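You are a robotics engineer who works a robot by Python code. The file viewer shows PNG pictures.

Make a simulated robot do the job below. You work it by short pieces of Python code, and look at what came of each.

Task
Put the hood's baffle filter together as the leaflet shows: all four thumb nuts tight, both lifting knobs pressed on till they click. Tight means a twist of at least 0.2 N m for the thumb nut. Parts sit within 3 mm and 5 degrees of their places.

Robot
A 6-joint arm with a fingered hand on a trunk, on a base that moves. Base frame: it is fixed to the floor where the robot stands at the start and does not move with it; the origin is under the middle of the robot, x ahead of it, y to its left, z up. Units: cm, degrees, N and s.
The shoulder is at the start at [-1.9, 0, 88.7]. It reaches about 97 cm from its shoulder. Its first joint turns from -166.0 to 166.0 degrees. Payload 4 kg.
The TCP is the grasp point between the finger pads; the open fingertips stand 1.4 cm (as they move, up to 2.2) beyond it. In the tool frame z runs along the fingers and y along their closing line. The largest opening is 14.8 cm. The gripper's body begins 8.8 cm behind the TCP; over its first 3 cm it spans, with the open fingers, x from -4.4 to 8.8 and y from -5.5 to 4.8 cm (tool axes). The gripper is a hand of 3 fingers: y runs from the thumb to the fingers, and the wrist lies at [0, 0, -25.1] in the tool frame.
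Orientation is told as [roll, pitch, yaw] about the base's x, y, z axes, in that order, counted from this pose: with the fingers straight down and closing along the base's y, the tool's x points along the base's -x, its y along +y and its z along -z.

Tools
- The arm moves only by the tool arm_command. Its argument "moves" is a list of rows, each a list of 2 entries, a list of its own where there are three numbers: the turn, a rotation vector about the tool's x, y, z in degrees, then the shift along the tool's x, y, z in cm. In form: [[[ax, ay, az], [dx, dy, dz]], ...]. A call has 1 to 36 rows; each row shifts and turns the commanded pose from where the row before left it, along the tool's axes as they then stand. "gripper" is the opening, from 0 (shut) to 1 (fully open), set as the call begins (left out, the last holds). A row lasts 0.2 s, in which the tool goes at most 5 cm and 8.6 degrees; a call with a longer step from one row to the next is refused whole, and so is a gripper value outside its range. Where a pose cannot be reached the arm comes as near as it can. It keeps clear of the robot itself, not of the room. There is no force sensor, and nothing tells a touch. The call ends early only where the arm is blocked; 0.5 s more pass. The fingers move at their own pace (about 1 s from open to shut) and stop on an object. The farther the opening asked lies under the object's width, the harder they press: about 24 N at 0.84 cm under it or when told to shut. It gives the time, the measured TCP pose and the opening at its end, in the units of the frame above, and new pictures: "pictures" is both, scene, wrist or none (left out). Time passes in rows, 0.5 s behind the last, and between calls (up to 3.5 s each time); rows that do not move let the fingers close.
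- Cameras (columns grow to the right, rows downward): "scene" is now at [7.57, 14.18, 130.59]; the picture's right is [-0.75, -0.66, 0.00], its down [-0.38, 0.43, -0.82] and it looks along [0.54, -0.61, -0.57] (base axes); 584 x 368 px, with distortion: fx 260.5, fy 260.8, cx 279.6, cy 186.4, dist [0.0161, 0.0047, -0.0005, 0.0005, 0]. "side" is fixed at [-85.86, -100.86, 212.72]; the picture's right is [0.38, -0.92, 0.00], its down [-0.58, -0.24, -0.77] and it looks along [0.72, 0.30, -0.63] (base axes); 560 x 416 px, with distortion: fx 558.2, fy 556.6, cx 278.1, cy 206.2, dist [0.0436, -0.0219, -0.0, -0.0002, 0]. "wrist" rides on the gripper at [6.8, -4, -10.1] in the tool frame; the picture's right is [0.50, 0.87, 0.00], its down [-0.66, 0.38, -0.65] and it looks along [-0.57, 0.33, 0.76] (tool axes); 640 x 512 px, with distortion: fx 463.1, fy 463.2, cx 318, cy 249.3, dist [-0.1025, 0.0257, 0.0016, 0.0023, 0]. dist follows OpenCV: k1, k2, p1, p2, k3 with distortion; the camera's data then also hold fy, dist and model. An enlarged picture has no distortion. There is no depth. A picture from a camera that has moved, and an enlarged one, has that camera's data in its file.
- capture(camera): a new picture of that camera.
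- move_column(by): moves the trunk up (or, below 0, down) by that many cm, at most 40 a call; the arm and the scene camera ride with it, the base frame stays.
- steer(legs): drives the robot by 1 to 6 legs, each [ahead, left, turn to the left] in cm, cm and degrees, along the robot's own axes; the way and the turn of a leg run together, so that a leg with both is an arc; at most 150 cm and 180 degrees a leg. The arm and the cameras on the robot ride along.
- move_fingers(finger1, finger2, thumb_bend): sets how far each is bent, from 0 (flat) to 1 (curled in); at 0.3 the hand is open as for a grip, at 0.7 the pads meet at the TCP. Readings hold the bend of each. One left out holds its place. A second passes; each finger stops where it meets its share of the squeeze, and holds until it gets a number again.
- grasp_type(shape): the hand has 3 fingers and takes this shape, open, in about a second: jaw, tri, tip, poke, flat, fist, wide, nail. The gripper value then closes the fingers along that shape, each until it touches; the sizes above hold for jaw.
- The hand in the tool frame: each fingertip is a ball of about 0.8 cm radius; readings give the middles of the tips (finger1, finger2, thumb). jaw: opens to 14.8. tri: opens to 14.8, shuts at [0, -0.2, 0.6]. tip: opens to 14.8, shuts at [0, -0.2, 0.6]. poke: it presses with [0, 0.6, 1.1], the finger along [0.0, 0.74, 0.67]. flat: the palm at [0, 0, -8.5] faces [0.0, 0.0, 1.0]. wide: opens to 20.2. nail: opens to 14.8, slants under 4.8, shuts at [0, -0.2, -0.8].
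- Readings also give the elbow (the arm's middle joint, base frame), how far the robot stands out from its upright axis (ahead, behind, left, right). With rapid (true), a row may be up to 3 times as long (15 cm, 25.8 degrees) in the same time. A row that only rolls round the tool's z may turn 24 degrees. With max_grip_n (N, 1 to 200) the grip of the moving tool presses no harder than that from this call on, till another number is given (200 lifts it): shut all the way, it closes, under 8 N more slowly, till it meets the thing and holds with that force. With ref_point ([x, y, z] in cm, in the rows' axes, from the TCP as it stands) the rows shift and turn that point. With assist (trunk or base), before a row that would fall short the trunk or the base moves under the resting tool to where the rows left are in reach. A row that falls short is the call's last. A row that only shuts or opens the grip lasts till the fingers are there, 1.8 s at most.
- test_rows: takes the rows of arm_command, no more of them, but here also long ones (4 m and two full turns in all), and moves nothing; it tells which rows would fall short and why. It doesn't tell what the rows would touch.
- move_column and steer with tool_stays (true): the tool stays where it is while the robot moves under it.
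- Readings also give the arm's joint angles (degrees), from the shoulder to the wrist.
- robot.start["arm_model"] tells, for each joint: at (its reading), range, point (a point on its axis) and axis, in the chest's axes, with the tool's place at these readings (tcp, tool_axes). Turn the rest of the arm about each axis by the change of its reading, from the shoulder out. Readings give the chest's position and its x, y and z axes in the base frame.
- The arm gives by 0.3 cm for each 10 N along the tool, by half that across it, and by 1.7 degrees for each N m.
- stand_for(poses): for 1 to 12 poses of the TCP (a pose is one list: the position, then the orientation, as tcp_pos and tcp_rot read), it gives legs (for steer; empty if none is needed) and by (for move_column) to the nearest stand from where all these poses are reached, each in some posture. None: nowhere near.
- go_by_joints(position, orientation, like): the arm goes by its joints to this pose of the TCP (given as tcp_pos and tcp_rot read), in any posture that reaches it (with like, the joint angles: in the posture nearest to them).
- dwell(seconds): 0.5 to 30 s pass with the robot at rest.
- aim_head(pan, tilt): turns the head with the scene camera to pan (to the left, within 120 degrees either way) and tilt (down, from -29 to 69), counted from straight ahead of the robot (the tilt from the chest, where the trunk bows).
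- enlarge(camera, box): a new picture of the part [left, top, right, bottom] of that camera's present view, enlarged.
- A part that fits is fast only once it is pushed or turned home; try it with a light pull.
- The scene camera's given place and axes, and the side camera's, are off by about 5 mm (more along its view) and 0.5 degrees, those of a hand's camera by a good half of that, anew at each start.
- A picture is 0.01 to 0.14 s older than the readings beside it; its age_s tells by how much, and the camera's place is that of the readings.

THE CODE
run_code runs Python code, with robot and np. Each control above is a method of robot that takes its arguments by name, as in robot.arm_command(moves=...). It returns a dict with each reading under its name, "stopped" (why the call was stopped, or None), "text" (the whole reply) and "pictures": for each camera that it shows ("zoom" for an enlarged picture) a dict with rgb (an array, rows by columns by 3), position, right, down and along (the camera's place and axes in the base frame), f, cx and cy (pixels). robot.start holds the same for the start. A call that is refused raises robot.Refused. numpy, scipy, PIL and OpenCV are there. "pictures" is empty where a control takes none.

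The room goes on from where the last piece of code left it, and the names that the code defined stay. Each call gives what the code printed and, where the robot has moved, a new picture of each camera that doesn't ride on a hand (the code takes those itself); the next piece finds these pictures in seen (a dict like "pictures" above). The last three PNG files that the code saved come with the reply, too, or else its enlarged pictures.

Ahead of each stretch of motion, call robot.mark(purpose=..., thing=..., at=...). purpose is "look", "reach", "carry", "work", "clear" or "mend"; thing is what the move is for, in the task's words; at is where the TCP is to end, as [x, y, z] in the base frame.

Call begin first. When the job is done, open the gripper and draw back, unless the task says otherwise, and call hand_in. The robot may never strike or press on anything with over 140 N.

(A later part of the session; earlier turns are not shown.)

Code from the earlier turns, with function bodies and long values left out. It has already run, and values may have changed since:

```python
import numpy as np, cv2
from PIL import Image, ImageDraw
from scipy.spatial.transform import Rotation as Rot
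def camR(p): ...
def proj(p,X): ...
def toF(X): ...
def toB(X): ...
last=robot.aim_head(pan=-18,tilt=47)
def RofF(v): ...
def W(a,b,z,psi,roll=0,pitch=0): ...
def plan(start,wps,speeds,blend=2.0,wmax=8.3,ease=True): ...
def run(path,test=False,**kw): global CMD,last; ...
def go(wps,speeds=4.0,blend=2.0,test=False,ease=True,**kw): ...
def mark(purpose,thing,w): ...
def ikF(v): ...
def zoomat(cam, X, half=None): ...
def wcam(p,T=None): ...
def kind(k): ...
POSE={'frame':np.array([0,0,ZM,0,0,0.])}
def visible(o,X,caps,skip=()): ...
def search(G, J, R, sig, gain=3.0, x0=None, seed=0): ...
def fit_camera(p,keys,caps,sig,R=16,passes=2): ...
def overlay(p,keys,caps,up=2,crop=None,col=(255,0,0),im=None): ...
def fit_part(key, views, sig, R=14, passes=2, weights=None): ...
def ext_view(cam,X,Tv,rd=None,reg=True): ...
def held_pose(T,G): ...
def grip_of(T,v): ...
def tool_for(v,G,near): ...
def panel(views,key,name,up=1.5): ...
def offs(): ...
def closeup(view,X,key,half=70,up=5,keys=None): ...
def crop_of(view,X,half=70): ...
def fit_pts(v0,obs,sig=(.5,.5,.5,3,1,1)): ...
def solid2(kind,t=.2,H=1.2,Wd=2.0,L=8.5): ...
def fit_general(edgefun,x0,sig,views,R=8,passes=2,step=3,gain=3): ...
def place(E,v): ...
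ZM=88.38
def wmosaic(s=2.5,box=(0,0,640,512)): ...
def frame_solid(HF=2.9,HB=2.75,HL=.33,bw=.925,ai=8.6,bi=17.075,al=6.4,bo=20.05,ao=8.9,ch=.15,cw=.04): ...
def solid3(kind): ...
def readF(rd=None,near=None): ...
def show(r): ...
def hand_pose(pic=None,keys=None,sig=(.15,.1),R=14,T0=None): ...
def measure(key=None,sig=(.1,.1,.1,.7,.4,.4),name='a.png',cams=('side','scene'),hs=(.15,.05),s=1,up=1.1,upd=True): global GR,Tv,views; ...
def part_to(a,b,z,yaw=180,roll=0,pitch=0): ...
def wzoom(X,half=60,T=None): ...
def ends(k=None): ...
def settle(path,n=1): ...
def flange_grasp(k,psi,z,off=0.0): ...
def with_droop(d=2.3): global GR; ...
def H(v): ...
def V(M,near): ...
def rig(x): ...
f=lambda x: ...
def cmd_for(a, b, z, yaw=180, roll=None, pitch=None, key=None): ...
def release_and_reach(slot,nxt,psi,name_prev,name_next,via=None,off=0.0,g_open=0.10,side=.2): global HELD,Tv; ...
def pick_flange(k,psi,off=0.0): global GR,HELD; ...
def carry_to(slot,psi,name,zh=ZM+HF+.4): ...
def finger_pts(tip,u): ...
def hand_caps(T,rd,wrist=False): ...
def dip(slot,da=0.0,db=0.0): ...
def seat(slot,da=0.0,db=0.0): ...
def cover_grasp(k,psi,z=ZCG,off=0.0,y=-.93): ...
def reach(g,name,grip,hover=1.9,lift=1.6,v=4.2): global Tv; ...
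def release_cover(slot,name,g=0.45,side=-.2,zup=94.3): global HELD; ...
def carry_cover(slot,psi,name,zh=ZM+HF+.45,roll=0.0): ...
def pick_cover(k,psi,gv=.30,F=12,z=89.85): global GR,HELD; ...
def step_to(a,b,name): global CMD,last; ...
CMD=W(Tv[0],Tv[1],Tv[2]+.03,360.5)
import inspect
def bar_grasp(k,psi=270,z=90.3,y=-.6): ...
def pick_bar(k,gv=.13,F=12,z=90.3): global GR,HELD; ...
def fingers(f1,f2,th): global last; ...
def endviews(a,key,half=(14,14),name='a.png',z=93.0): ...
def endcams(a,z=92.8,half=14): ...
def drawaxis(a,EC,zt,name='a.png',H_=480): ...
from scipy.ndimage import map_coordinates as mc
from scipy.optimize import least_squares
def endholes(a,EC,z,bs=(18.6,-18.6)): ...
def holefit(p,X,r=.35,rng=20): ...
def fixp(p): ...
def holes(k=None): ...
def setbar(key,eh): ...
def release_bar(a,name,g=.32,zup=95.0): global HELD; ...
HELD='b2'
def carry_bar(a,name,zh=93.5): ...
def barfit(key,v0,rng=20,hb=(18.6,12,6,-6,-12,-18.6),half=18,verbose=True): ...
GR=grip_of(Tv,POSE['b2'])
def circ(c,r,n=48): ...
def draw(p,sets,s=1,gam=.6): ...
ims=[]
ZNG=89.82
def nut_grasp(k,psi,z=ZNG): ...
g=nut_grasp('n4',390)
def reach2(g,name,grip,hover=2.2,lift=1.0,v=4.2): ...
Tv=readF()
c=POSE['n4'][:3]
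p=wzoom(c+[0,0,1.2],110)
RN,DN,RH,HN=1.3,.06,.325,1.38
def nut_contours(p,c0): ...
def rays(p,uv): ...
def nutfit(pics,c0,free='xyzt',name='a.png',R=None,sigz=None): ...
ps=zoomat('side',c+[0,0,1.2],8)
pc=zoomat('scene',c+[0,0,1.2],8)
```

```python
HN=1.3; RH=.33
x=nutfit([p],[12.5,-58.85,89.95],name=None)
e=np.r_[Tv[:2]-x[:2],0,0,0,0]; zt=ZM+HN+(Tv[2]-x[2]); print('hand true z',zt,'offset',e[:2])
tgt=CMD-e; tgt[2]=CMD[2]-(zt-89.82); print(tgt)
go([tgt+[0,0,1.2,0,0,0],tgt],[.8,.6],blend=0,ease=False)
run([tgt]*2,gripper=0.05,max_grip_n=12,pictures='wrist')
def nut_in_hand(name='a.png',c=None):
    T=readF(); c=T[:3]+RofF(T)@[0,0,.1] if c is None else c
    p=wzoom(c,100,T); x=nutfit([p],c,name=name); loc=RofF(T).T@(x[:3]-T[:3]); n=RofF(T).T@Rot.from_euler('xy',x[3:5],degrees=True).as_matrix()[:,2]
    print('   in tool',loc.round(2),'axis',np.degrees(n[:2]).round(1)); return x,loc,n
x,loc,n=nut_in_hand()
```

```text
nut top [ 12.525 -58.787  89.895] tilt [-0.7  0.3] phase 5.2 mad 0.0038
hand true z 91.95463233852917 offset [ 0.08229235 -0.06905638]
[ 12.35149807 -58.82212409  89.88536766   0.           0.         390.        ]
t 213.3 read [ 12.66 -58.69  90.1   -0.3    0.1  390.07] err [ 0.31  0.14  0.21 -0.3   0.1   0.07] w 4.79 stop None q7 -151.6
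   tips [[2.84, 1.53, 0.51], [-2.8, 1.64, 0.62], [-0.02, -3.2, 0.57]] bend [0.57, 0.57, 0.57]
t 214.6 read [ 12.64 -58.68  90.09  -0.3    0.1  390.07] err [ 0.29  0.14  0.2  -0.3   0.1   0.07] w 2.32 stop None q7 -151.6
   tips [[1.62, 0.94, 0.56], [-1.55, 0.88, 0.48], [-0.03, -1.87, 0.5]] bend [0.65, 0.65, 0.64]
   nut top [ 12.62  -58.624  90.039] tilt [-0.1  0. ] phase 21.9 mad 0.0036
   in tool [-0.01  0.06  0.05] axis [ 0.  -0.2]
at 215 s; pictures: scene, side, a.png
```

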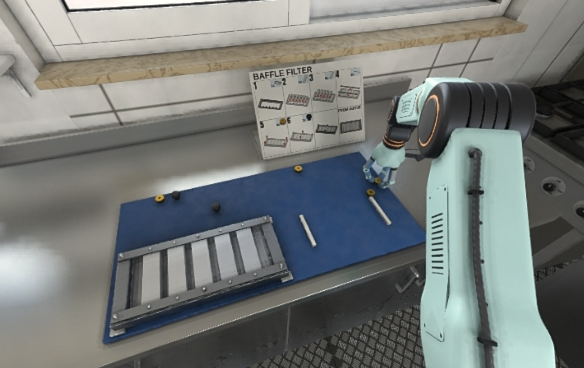

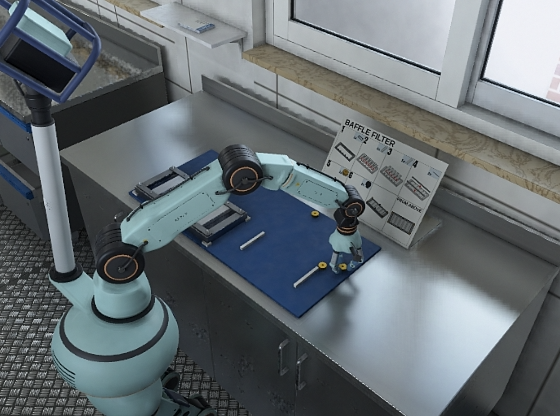

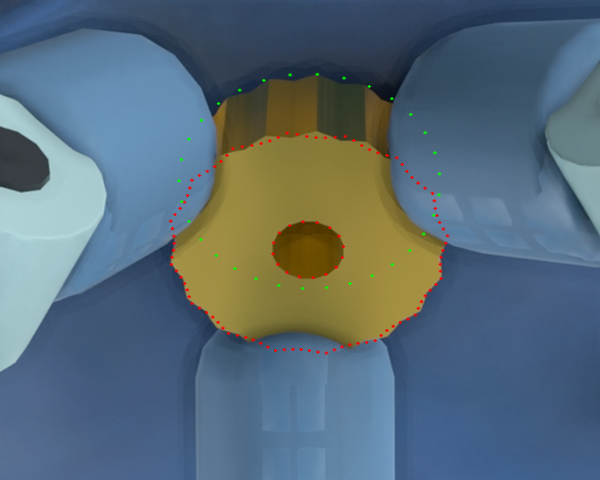

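```python
STUD={'snr':(-7.4,-18.6),'sfr':(7.4,-18.6),'snl':(-7.4,18.6),'sfl':(7.4,18.6)}
def carry_nut(key,st,psi,name,loc,zb=93.45,bias=(0,0,0)):
    global HELD,GR
    a,b=STUD[st]; hov=W(a,b,zb+HN+loc[2],psi); hov[:2]-=(RofF(hov)@loc)[:2]; hov[:3]-=bias
    mark('carry',name,hov-[0,0,1,0,0,0]); POSE.pop(key,None)
    l=CMD+[0,0,6.6,0,0,0]
    run(settle(plan(CMD,[l,hov+[0,0,2.0,0,0,0],hov],[1.7,3.8,.9],blend=[3.0,1.2,0])),pictures='wrist')
POSE['b1']=np.array([7.4,0,91.3,0,0,90.]); POSE['b2']=np.array([-7.4,0,91.3,0,0,90.])
carry_nut('n4','snr',452,'first thumb nut',loc,bias=(.12,.05,0))
Tv,q=hand_pose(); Image.fromarray(overlay(q,list(POSE),hand_caps(Tv,last,True),up=1.2)).save('c.png')
x,loc,n=nut_in_hand(); c=Tv[:3]+RofF(Tv)@loc; print('nut top by wrist',c.round(2))
ps=zoomat('side',c-[0,0,1],10); pc=zoomat('scene',c-[0,0,1],12)
Image.fromarray(np.hstack([draw(p_,[(circ(c,1.3),(255,0,0)),(circ([-7.4,-18.6,91.7],.35,16),(255,255,0))],s=480/p_['rgb'].shape[0],gam=.8) for p_ in (ps,pc)])).save('b.png')
```

```text
t 218.7 read [ -7.26 -18.52  94.7   -0.2   -0.1  451.97] err [ 0.2   0.14 -0.1  -0.2  -0.1  -0.03] w 2.37 stop None q7 -163.4
   tips [[1.55, 0.94, 0.58], [-1.55, 0.94, 0.49], [0.05, -1.71, 0.51]] bend [0.65, 0.65, 0.64]
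Traceback (most recent call last):
  File "code41", line 16, in hand_pose
    q,v,n=fit_camera(wcam(pic,m),keys,hand_caps(m,last,True),[sig[0]]*3+[sig[1]]*3,R=R*pic['f']/463//1 if pic['f']<1200 else 30)
          ~~~~~~~~~~^^^^^^^^^^^^^^^^^^^^^^^^^^^^^^^^^^^^^^^^^^^^^^^^^^^^^^^^^^^^^^^^^^^^^^^^^^^^^^^^^^^^^^^^^^^^^^^^^^^^^^^^^^^^
  File "code29", line 120, in fit_camera
    X,Tn=samples(p,keys,caps)
         ~~~~~~~^^^^^^^^^^^^^
  File "code29", line 76, in samples
    for A,B in edges_of(k,o):
               ~~~~~~~~^^^^^
  File "code29", line 71, in edges_of
    E+=[(R@A+v[:3],R@B+v[:3]) for A,B in circ([a,b,z1],.22,10)]
                                  ^^^
ValueError: too many values to unpack (expected 2)
at 219 s; pictures: scene, side
```

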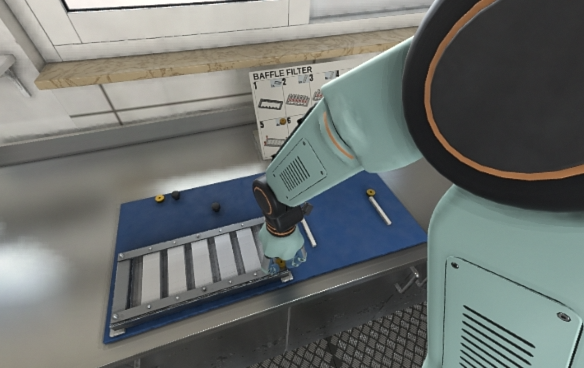

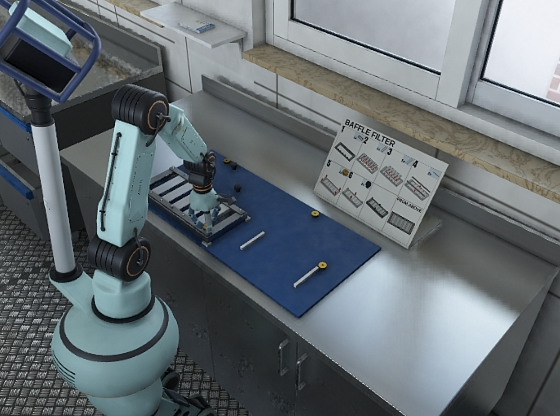

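```python
def ringp(c,r,n=48): t=np.linspace(0,2*np.pi,n,endpoint=False); return np.c_[c[0]+r*np.cos(t),c[1]+r*np.sin(t),c[2]+0*t]
SRC={f:inspect.getsource(globals()[f]).replace('circ(','ringp(') for f in ('nut_contours','nutfit')}
for s_ in SRC.values(): exec(s_,globals())
def circ(c,r,n=20): P=ringp(c,r,n); return [(P[i],P[(i+1)%n]) for i in range(n)]
def nutcheck(st,cams=('side','scene')):
    global Tv,loc,q
    Tv,q=hand_pose(); Image.fromarray(overlay(q,list(POSE),hand_caps(Tv,last,True),up=1.2)).save('c.png')
    x,loc,n=nut_in_hand(); c=Tv[:3]+RofF(Tv)@loc; print('nut top by wrist',c.round(2))
    P=[zoomat(cam,c-[0,0,1],11) for cam in cams]; a,b=STUD[st]
    Image.fromarray(np.hstack([draw(p_,[(ringp(c,1.3),(255,0,0)),(ringp(c,.33,16),(255,0,0)),(ringp([a,b,91.7],.35,16),(255,255,0))],s=480/p_['rgb'].shape[0],gam=.8) for p_ in P])).save('b.png')
    return c,P
c,P=nutcheck('snr')
```

```text
vision [ -7.34 -18.58  94.54  -0.12  -0.18 452.04] -cmd [ 0.12  0.08 -0.26 -0.12 -0.18  0.04] -read [-0.08 -0.06 -0.16  0.08 -0.08  0.07] 0.386 1097
   nut top [ -7.362 -18.432  94.588] tilt [ 0.8 -0. ] phase 0.1 mad 0.0028
   in tool [-0.09  0.1   0.11] axis [ 0.7 -0.2]
nut top by wrist [ -7.44 -18.49  94.43]
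at 219 s; pictures: c.png, a.png, b.png
```

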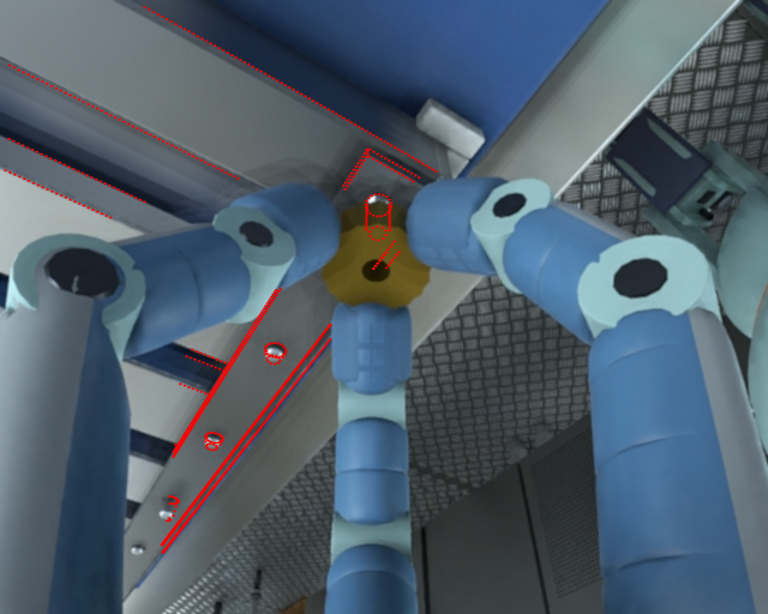

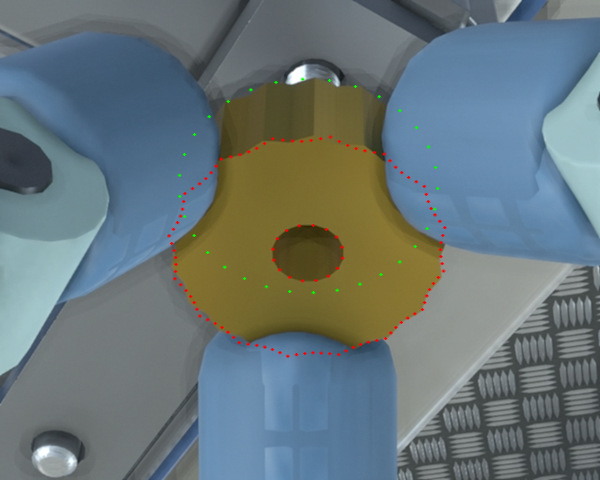

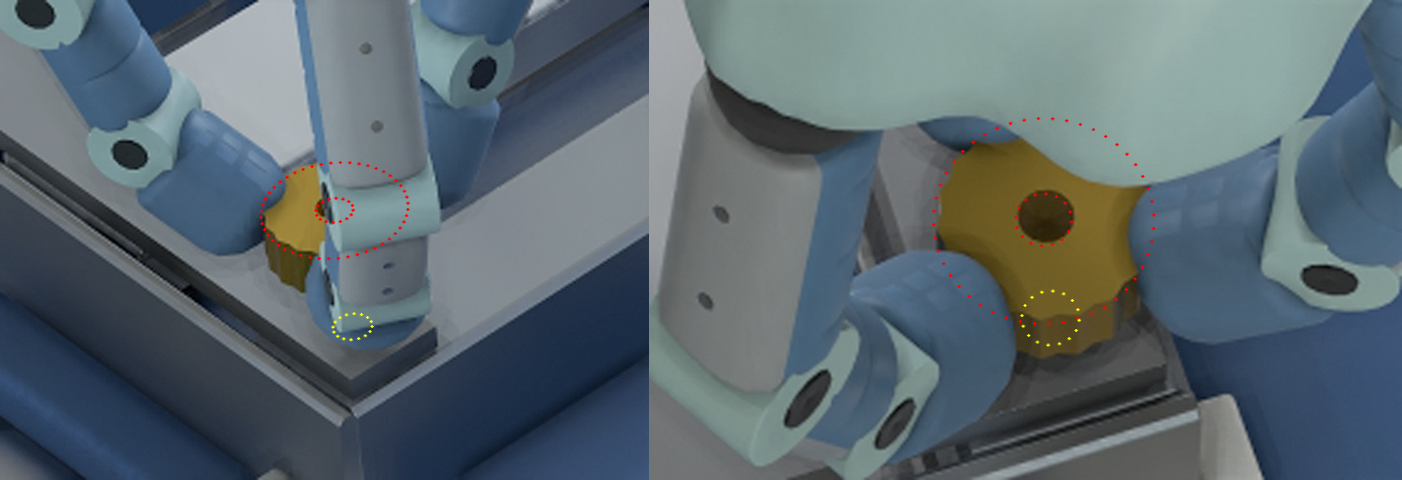

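```python
c0=CMD+[.02,-.09,0,0,0,0]
run([c0,c0-[0,0,.2,0,0,0],c0-[0,0,.45,0,0,0]],pictures='wrist')
c,P=nutcheck('snr')
```

```text
t 219.7 read [ -7.25 -18.79  94.48  -0.2   -0.1  451.97] err [ 0.19 -0.03  0.13 -0.2  -0.1  -0.03] w 2.37 stop None q7 -163.7
   tips [[1.55, 0.94, 0.58], [-1.54, 0.93, 0.56], [0.05, -1.71, 0.51]] bend [0.65, 0.65, 0.64]
   vision [ -7.27 -18.72  94.32  -0.34   0.02 451.78] -cmd [ 0.17  0.03 -0.03 -0.34  0.02 -0.22] -read [-0.01  0.06 -0.16 -0.14  0.12 -0.19] 0.379 1051
   nut top [ -7.373 -18.707  94.388] tilt [1.  0.5] phase 18.0 mad 0.0035
   in tool [-0.08  0.12  0.09] axis [ 1.  -0.6]
nut top by wrist [ -7.39 -18.64  94.23]
at 220 s; pictures: scene, side, c.png, a.png, b.png
```

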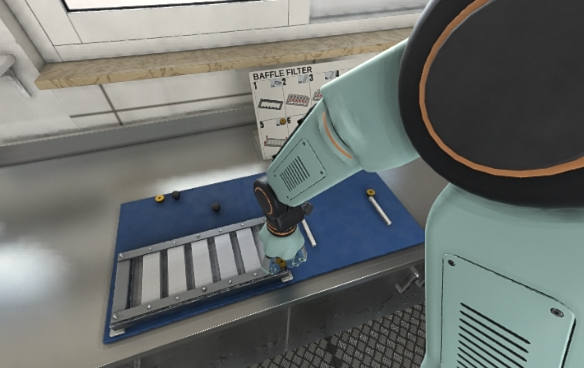

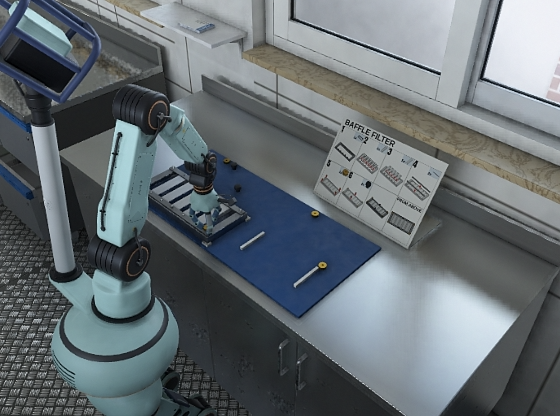

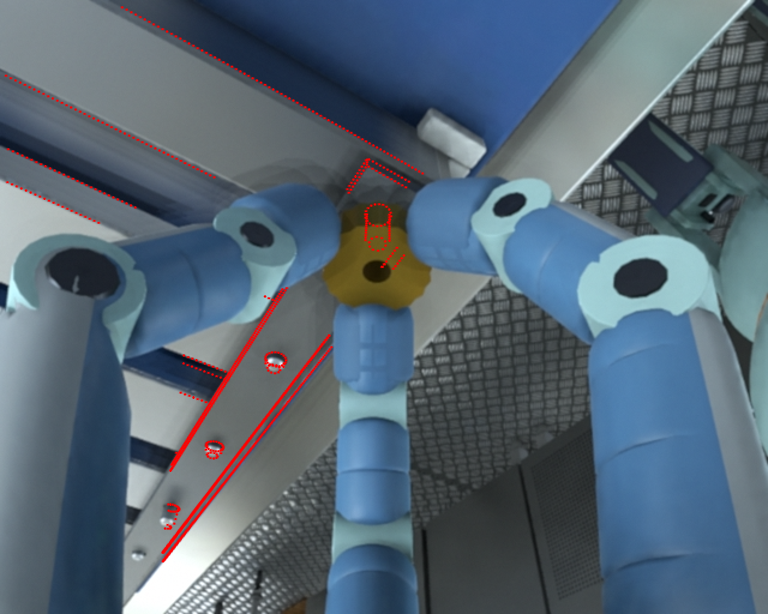

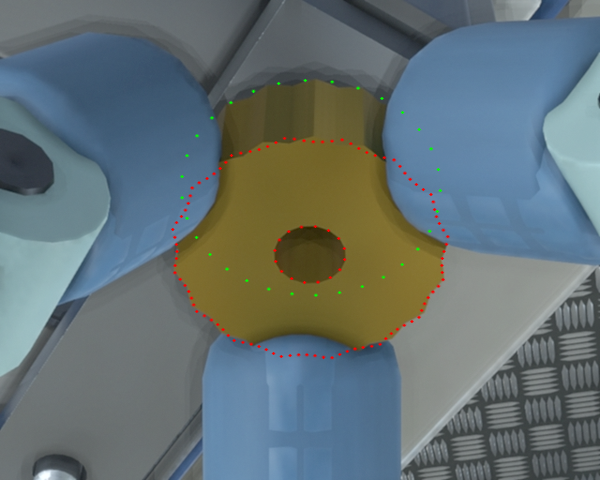

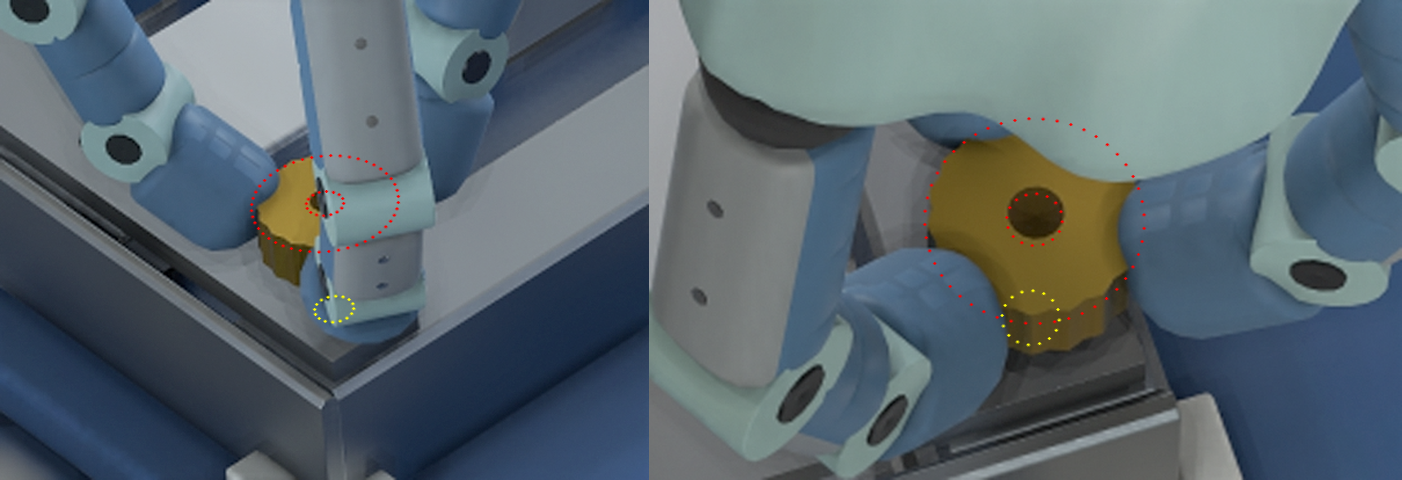

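```python
def reg_zoom(cam,X,half=30):
    # camera registered on the frame's edges near X
    z=zoomat(cam,X,half); z2,v,n=fit_camera(z,list(POSE),hand_caps(Tv,last),[.02,.02,.03,.06,.06,.03] if cam=='scene' else [.01,.01,.01,.01,.01,.01],R=10)
    print('   ',cam,'shift px',(proj(z2,toB(X))-proj(z,toB(X)))[0].round(1),'px/cm',round(z['f']/np.linalg.norm(toB(X)-z['position']),1),v,n); return z2
ps=reg_zoom('side',c-[0,0,1.5],24); pc=reg_zoom('scene',c-[0,0,1.5],26); pw=wzoom(c,100,Tv)
x=nutfit([ps,pc],c,name=None,free='xyz'); x=nutfit([pw,pc],c,name=None,free='xyz'); x=nutfit([pw,ps,pc],c,name='a.png',free='xyz')
```

```text
side shift px [0.8 0.9] px/cm 34.9 0.494 796
    scene shift px [-1.2  4. ] px/cm 44.2 0.455 456
   nut top [ -7.318 -18.716  94.392] tilt [-0. -0.] phase 17.4 mad 0.0085
   nut top [ -7.316 -18.731  94.381] tilt [-0.  0.] phase 0.8 mad 0.0081
   nut top [ -7.321 -18.729  94.375] tilt [ 0. -0.] phase 0.8 mad 0.01
at 220 s; pictures: none, as the robot has not moved
```

```python
RN=1.283; RH=.325
c0=CMD+[-.08,.11,0,0,0,0]
run([c0+[0,0,.12,0,0,0],c0,c0-[0,0,.1,0,0,0]],pictures='wrist')
def nut3(cams=('side','scene'),name='a.png',free='xyz',c=None):
    global Tv,loc
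    Tv,q=hand_pose(); c=Tv[:3]+RofF(Tv)@loc if c is None else np.array(c,float)
    P=[wzoom(c,100,Tv)]+[reg_zoom(cam,c-[0,0,1],24) for cam in cams]
    x=nutfit(P,c,name=None,free=free); loc=RofF(Tv).T@(x[:3]-Tv[:3]); print('   in tool',loc.round(2),'bottom',round(x[2]-HN,2))
    ims=[]
    for p_ in P:
        im=draw(p_,[(ringp(x[:3],1.28),(255,0,0)),(ringp(x[:3],.33,16),(255,0,0))],s=440/p_['rgb'].shape[0],gam=.8); w=im.shape[1]; ims.append(im[:,w//2-230:w//2+230])
    Image.fromarray(np.hstack(ims)).save(name); return x
loc=np.array([0,.05,-.05]); x=nut3()
```

```text
t 220.6 read [ -7.41 -18.6   94.36  -0.2   -0.1  451.97] err [ 0.11  0.04  0.11 -0.2  -0.1  -0.03] w 2.34 stop None q7 -163.6
   tips [[1.65, 0.85, 0.55], [-1.54, 0.93, 0.56], [0.05, -1.71, 0.51]] bend [0.65, 0.65, 0.64]
   vision [ -7.28 -18.65  94.19  -0.3   -0.06 451.91] -cmd [ 0.24 -0.01 -0.06 -0.3  -0.06 -0.09] -read [ 0.13 -0.05 -0.17 -0.1   0.04 -0.05] 0.382 964
    side shift px [0.2 1. ] px/cm 35.1 0.494 802
    scene shift px [-2.2  3.4] px/cm 48.2 0.409 300
   nut top [ -7.349 -18.671  94.219] tilt [ 0. -0.] phase 0.6 mad 0.0071
   in tool [ 0.02  0.07 -0.03] bottom 92.92
at 221 s; pictures: scene, side, a.png
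```

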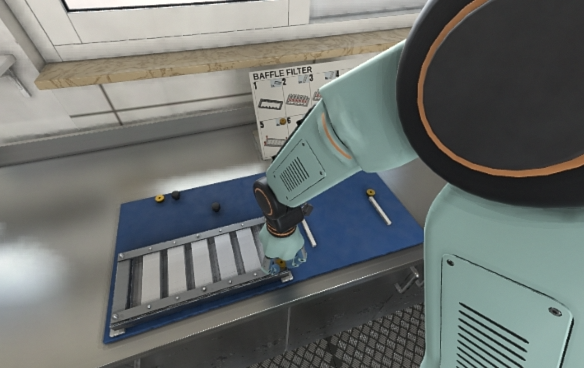

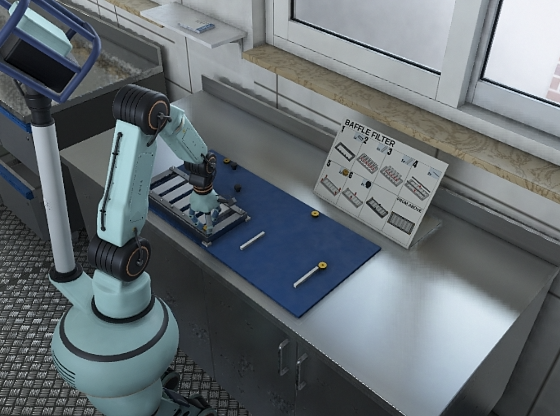

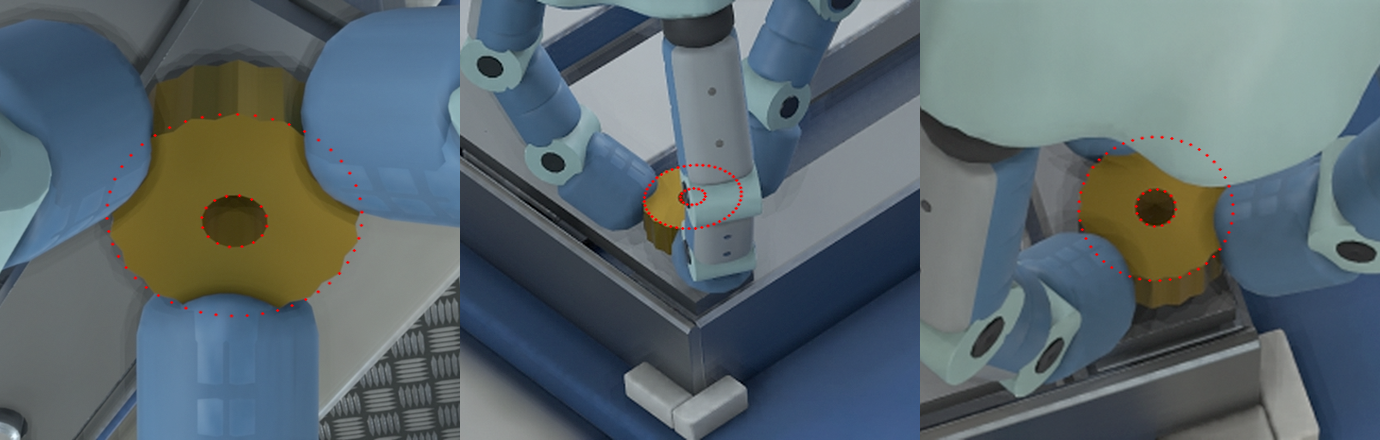

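```python
c0=CMD+[-.05,.06,0,0,0,0]
run([c0-[0,0,.1,0,0,0],c0-[0,0,.35,0,0,0]],pictures='wrist')
x=nut3()
```

```text
t 221.5 read [ -7.49 -18.43  94.15  -0.2   -0.1  451.97] err [ 0.08  0.16  0.25 -0.2  -0.1  -0.03] w 2.34 stop None q7 -163.4
   tips [[1.65, 0.85, 0.55], [-1.54, 0.93, 0.56], [0.05, -1.71, 0.51]] bend [0.65, 0.65, 0.64]
   vision [ -7.35 -18.67  93.79  -0.34   0.07 451.91] -cmd [ 0.22 -0.09 -0.11 -0.34  0.07 -0.09] -read [ 0.14 -0.24 -0.36 -0.14  0.17 -0.06] 0.382 1006
    side shift px [0.6 1. ] px/cm 35.0 0.507 724
    scene shift px [-2.3  3.6] px/cm 48.0 0.457 292
   nut top [ -7.421 -18.678  93.81 ] tilt [ 0. -0.] phase 0.8 mad 0.0079
   in tool [ 0.01  0.07 -0.02] bottom 92.51
at 221 s; pictures: scene, side, a.png
```

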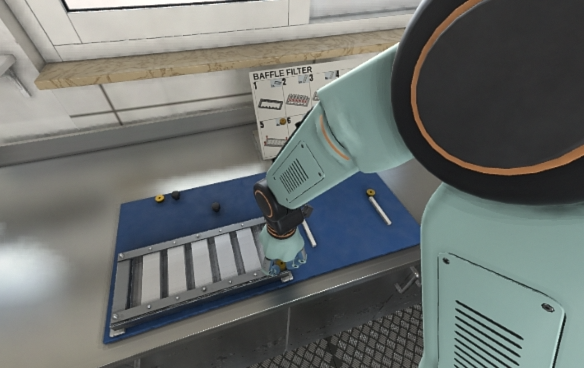

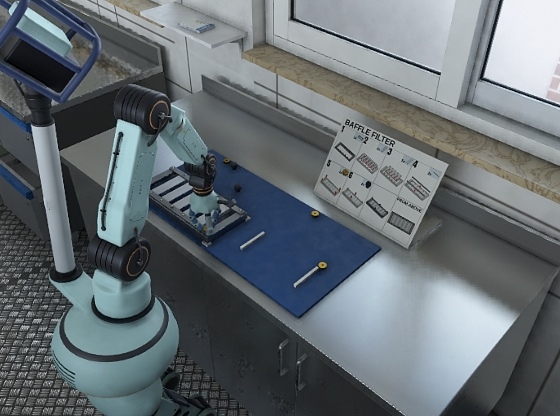

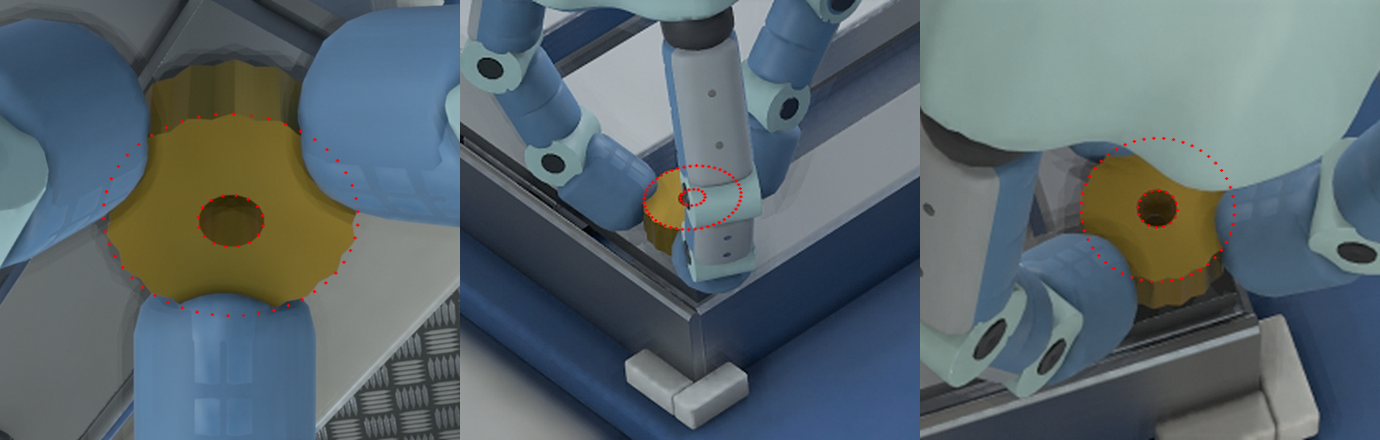

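```python
c0=CMD+[0,.03,0,0,0,0]
run([c0-[0,0,.25,0,0,0],c0-[0,0,.55,0,0,0]],pictures='wrist')
x=nut3()
```

```text
t 222.1 read [ -7.37 -18.56  93.73  -0.3   -0.1  451.97] err [ 0.2  -0.01  0.38 -0.3  -0.1  -0.03] w 2.34 stop None q7 -163.2
   tips [[1.65, 0.85, 0.55], [-1.54, 0.93, 0.56], [0.05, -1.71, 0.51]] bend [0.65, 0.66, 0.64]
   vision [ -7.35 -18.63  93.57  -0.39  -0.03 451.76] -cmd [ 0.22 -0.08  0.22 -0.39 -0.03 -0.24] -read [ 0.02 -0.07 -0.16 -0.09  0.07 -0.2 ] 0.361 1030
    side shift px [0.6 1.1] px/cm 34.9 0.509 669
    scene shift px [-1.2  4.4] px/cm 47.8 0.479 299
   nut top [ -7.386 -18.667  93.671] tilt [ 0. -0.] phase 1.0 mad 0.0093
   in tool [ 0.03  0.04 -0.1 ] bottom 92.37
at 222 s; pictures: scene, side, a.png
```

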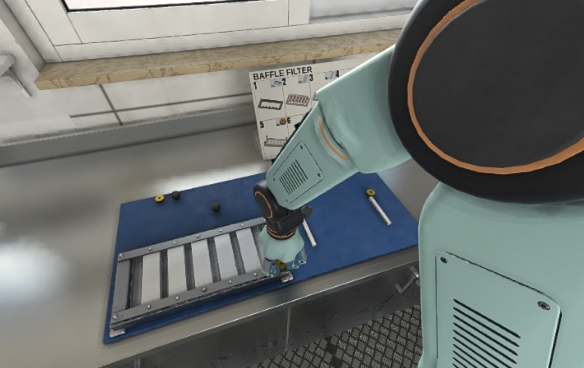

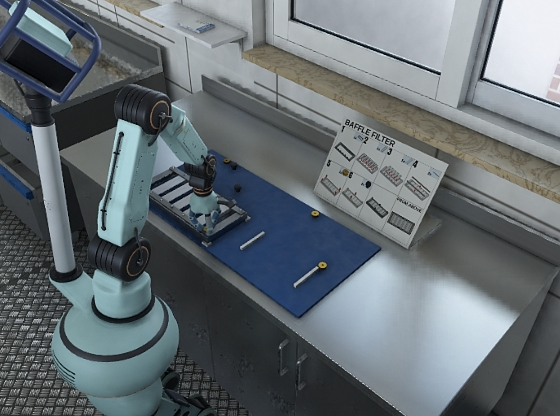

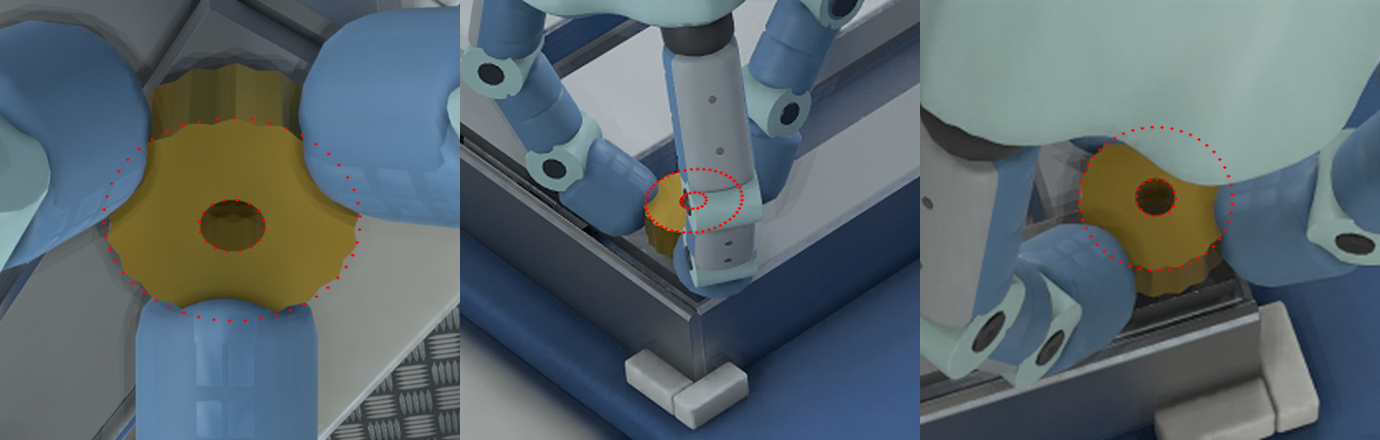

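```python
def roll_to(psi,step=22.5,**kw):
    d=psi-CMD[5]; n=max(1,int(np.ceil(abs(d)/step+.8))); w=np.ones(n)
    if n>2: w[0]=w[-1]=.6
    u=np.cumsum(w)/w.sum(); return run(np.array([CMD+[0,0,0,0,0,d*s] for s in u]),**kw)
mark('work','first thumb nut',CMD)
roll_to(122,pictures='wrist')
x=nut3(c=[-7.4,-18.65,93.5])
```

```text
t 225.8 read [ -7.41 -18.49  93.65   0.1    0.1  122.17] err [0.16 0.06 0.3  0.1  0.1  0.17] w 2.39 stop None q7 166.8
   tips [[1.65, 0.85, 0.55], [-1.54, 0.93, 0.56], [0.01, -1.68, 0.44]] bend [0.65, 0.65, 0.64]
   vision [ -7.27 -18.63  93.48   0.02   0.08 122.18] -cmd [ 0.3  -0.07  0.13  0.02  0.08  0.18] -read [ 0.14 -0.13 -0.17 -0.08 -0.02  0.01] 0.377 362
    side shift px [2.2 0. ] px/cm 35.7 0.431 469
    scene shift px [-3.4 -1.8] px/cm 47.8 0.429 351
   nut top [ -7.426 -18.621  93.485] tilt [0. 0.] phase 0.9 mad 0.0244
   in tool [-0.09  0.13 -0.01] bottom 92.19
at 226 s; pictures: scene, side, a.png
```

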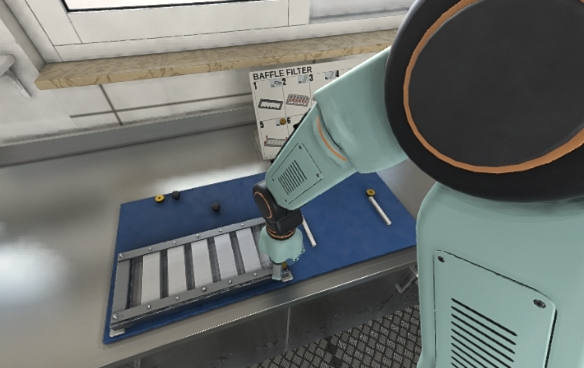

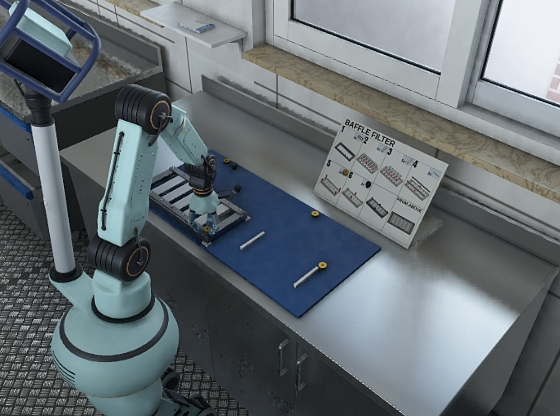

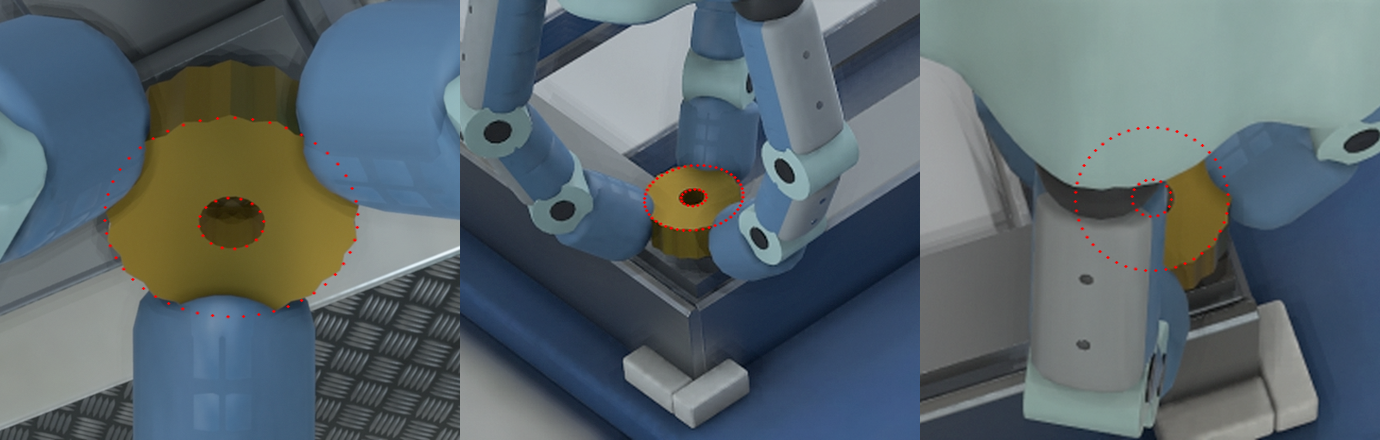

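```python
def twist(rd=None):
    t=np.array((rd or last)['fingertips']); d=(np.degrees(np.arctan2(t[:,1],t[:,0]))-[30,150,-90]+180)%360-180
    return d
def nutz(st,z0,cam='side',name=None):
    a,b=STUD[st]; c=np.array([a,b,z0]); p=zoomat(cam,c,12); x=nutfit([p],c,name=name,free='xy')
    o=toF(p['position']); d=x[:3]-o; h=d[:2]/np.linalg.norm(d[:2]); s=((c[:2]-o[:2])@h)/(d[:2]@h); X=o+s*d
    print('   on the stud axis',X.round(3)); return X[2],x[5]%22.5
import io,contextlib
def quiet(f,*a,**k):
    with contextlib.redirect_stdout(io.StringIO()): return f(*a,**k)
def stroke(psi0,psi1,F=12,dz=0,dxy=(0,0),gopen=.27,pictures=None):
    global CMD
    c=CMD+[dxy[0],dxy[1],dz,0,0,0]; d=psi0-CMD[5]; n=int(np.ceil(abs(d)/23.5+.4)); w=np.ones(n); w[0]=.6; u=np.cumsum(w)/w.sum()
    quiet(run,np.array([c]+[c+[0,0,0,0,0,d*s] for s in u]),gripper=gopen)
    d=psi1-psi0; n=int(np.ceil(abs(d)/23.5+.8)); w=np.ones(n); w[0]=w[-1]=.6; u=np.cumsum(w)/w.sum(); c=CMD.copy()
    kw=dict(pictures=pictures) if pictures else {}
    quiet(run,np.array([c]+[c+[0,0,0,0,0,d*s] for s in u]),gripper=0.0,max_grip_n=F,**kw)
    m=readF(); print('t',last['t'],'err',(m-CMD).round(2),'w',last['grip_width'],'twist',twist().round(1),twist().mean().round(1),'tips z',np.array(last['fingertips'])[:,2],'q7',last['joint angles'][6])
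print(twist()); nutz('snr',93.55,name='a.png')
stroke(452,122,dxy=(-.07,0)); nutz('snr',93.45)
```

```text
[-2.74467163 -1.12761437  0.34104228]
   nut top [ -8.837 -20.561  95.597] tilt [-0.  0.] phase 6.3 mad 0.0035
   on the stud axis [ -7.389 -18.608  93.488]
t 234.4 err [ 0.12  0.05  0.16 -0.2   0.2  -0.13] w 2.1 twist [ 2.7 -4.7 -0.7] -0.9 tips z [0.63 0.47 0.52] q7 167.3
   nut top [ -9.152 -20.949  95.941] tilt [-0. -0.] phase 17.4 mad 0.0035
   on the stud axis [ -7.408 -18.594  93.397]
at 234 s; pictures: scene, side, a.png
```

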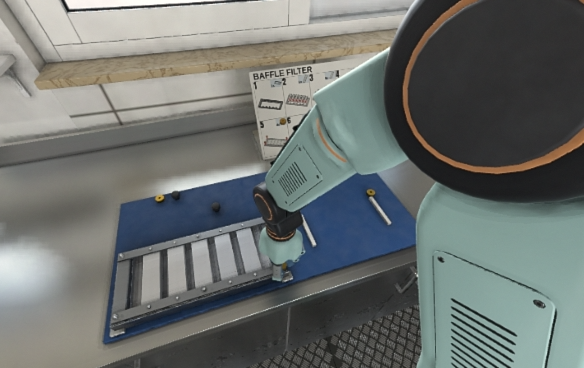

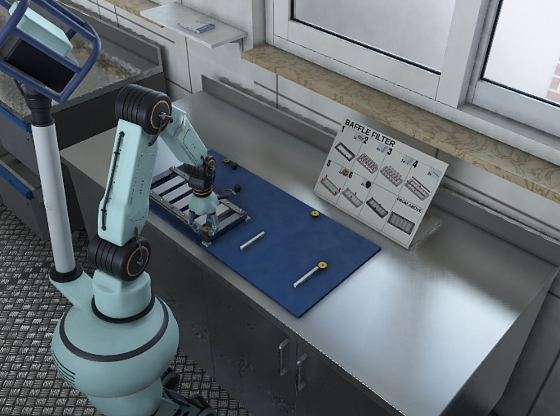

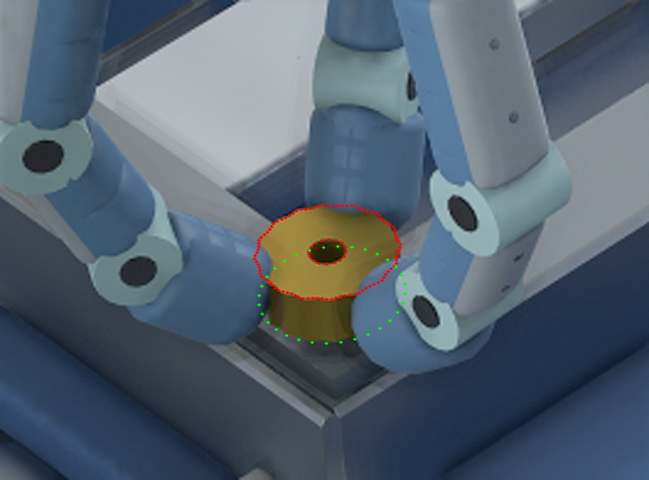

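```python
def nutz(st,z0,cam='side',name=None):
    a,b=STUD[st]; c=np.array([a,b,z0]); p=zoomat(cam,c,12); x=quiet(nutfit,[p],c,name=name,free='xy')
    o=toF(p['position']); d=x[:3]-o; h=d[:2]/np.linalg.norm(d[:2]); s=((c[:2]-o[:2])@h)/(d[:2]@h); X=o+s*d
    print('   nut top on the stud axis',X.round(3),'phase',round(x[5]%22.5,1)); return X[2]
z=93.397
for dz in (-.09,-.08,0,0):
    stroke(452,122,dz=dz,pictures='wrist'); z1=nutz('snr',z-.09,name='a.png')
    done=abs(twist().mean())>4 or z-z1<.06; z=z1
    if done: break
Image.fromarray(last['pictures']['wrist']['rgb']).save('b.png')
```

```text
t 243.0 err [ 0.13  0.07 -0.08  0.1   0.1  -0.13] w 2.0 twist [-2.  -4.7  0. ] -2.2 tips z [0.59 0.5  0.62] q7 167.2
   nut top on the stud axis [ -7.444 -18.567  93.306] phase 20.3
t 252.6 err [ 0.14  0.04  0.11 -0.1   0.   -0.03] w 2.37 twist [-5.8  0.8  0.3] -1.6 tips z [0.5  0.42 0.43] q7 166.7
   nut top on the stud axis [ -7.444 -18.567  93.217] phase 10.1
t 261.8 err [ 0.23 -0.1   0.1  -0.3   0.1   0.17] w 2.04 twist [-13.4 -40.8  -1.6] -18.6 tips z [0.51 0.39 0.54] q7 166.7
   nut top on the stud axis [ -7.453 -18.561  93.172] phase 13.2
at 262 s; pictures: scene, side, a.png, b.png
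```

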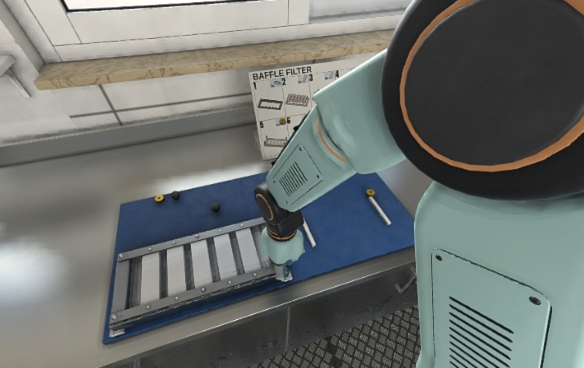

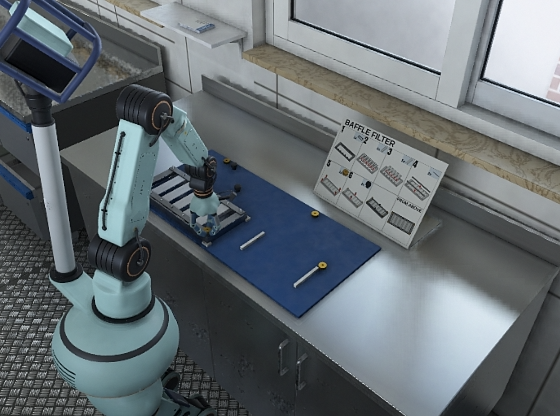

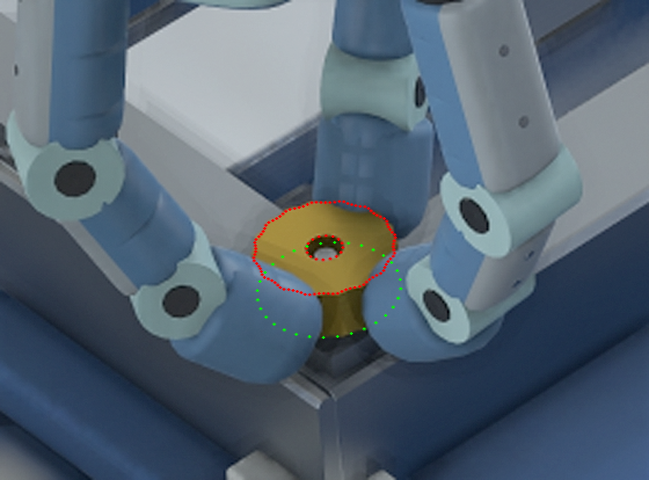

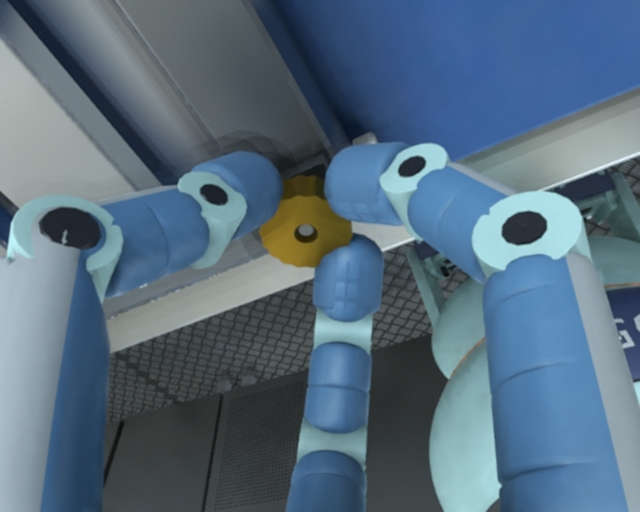

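```python
def snapW():
    return dict(rd=last,T=readF(),m=wmosaic(2))
def spring(A,B,verbose=True):
    # rotation of the hand between two wrist mosaics, from features on the floor, counter and frame
    pa=wcam(A['m'],A['T']); ga=cv2.cvtColor(np.ascontiguousarray(A['m']['rgb']),cv2.COLOR_RGB2GRAY); gb=cv2.cvtColor(np.ascontiguousarray(B['m']['rgb']),cv2.COLOR_RGB2GRAY)
    f0=cv2.goodFeaturesToTrack(ga,900,.01,9); f1,st,er=cv2.calcOpticalFlowPyrLK(ga,gb,f0,None,winSize=(25,25),maxLevel=3); fb,_,_=cv2.calcOpticalFlowPyrLK(gb,ga,f1,None,winSize=(25,25),maxLevel=3)
    ok=(st[:,0]==1)&(np.linalg.norm(fb-f0,axis=2)[:,0]<.3); u0=f0[ok,0].astype(float); u1=f1[ok,0].astype(float)
    o,d=rays(pa,u0); hit=lambda z:o+d*((z-o[2])/d[:,2])[:,None]
    X=hit(91.5); onf=(abs(X[:,0])<9)&(abs(X[:,1])<20.1); Xc=hit(88.2); X=np.where(onf[:,None],X,np.where((Xc[:,:1]>-15),Xc,hit(0.)))
    ok=(d[:,2]<0)&visible(o,o+d/np.linalg.norm(d,axis=1)[:,None]*15,[(a_,b_,r_+.5) for a_,b_,r_ in hand_caps(A['T'],A['rd'],True)+hand_caps(A['T'],B['rd'],True)]); X,u0,u1=X[ok],u0[ok],u1[ok]
    r=least_squares(lambda x:np.r_[(proj(wcam(A['m'],A['T']+x),toB(X))-u1).ravel(),x[:3]*.5],np.zeros(6),loss='cauchy',f_scale=.25)
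    e=np.linalg.norm(r.fun[:-3].reshape(-1,2),axis=1)
    print('   hand sprang by',r.x.round(3),'from',len(X),'points, good',(e<.5).sum(),'near',((e<.5)&(X[:,2]>50)).sum(),'| readings',(B['T']-A['T']).round(2),'q7',A['rd']['joint angles'][6],B['rd']['joint angles'][6],'-> twist N m',round(-r.x[5]/1.7,2))
    return r.x
print(last['fingertips'],last['bend'])
A_=snapW(); run([CMD],gripper=.27); B_=snapW(); spring(A_,B_)
Image.fromarray(np.hstack([A_['m']['rgb'][::2,::2],B_['m']['rgb'][::2,::2]])).save('a.png')
z=nutz('snr',93.17,name='b.png')
```

```text
[[1.54, 0.46, 0.51], [-0.6, 1.72, 0.39], [-0.05, -1.74, 0.54]] [0.67, 0.68, 0.64]
t 263.1 read [ -7.52 -18.37  93.3   -0.1    0.1  122.07] err [ 0.12  0.19  0.12 -0.1   0.1   0.07] w 4.13 stop None q7 167.2
   tips [[2.49, 1.42, 0.58], [-2.38, 1.31, 0.62], [-0.06, -2.84, 0.52]] bend [0.59, 0.59, 0.59]
   hand sprang by [-0.015  0.08  -0.353  0.085 -0.167 -0.737] from 69 points, good 41 near 1 | readings [-0.11  0.29  0.02  0.2   0.   -0.1 ] q7 166.7 167.2 -> twist N m 0.43
   nut top on the stud axis [ -7.454 -18.56   93.181] phase 22.1
at 263 s; pictures: scene, side, a.png, b.png
```

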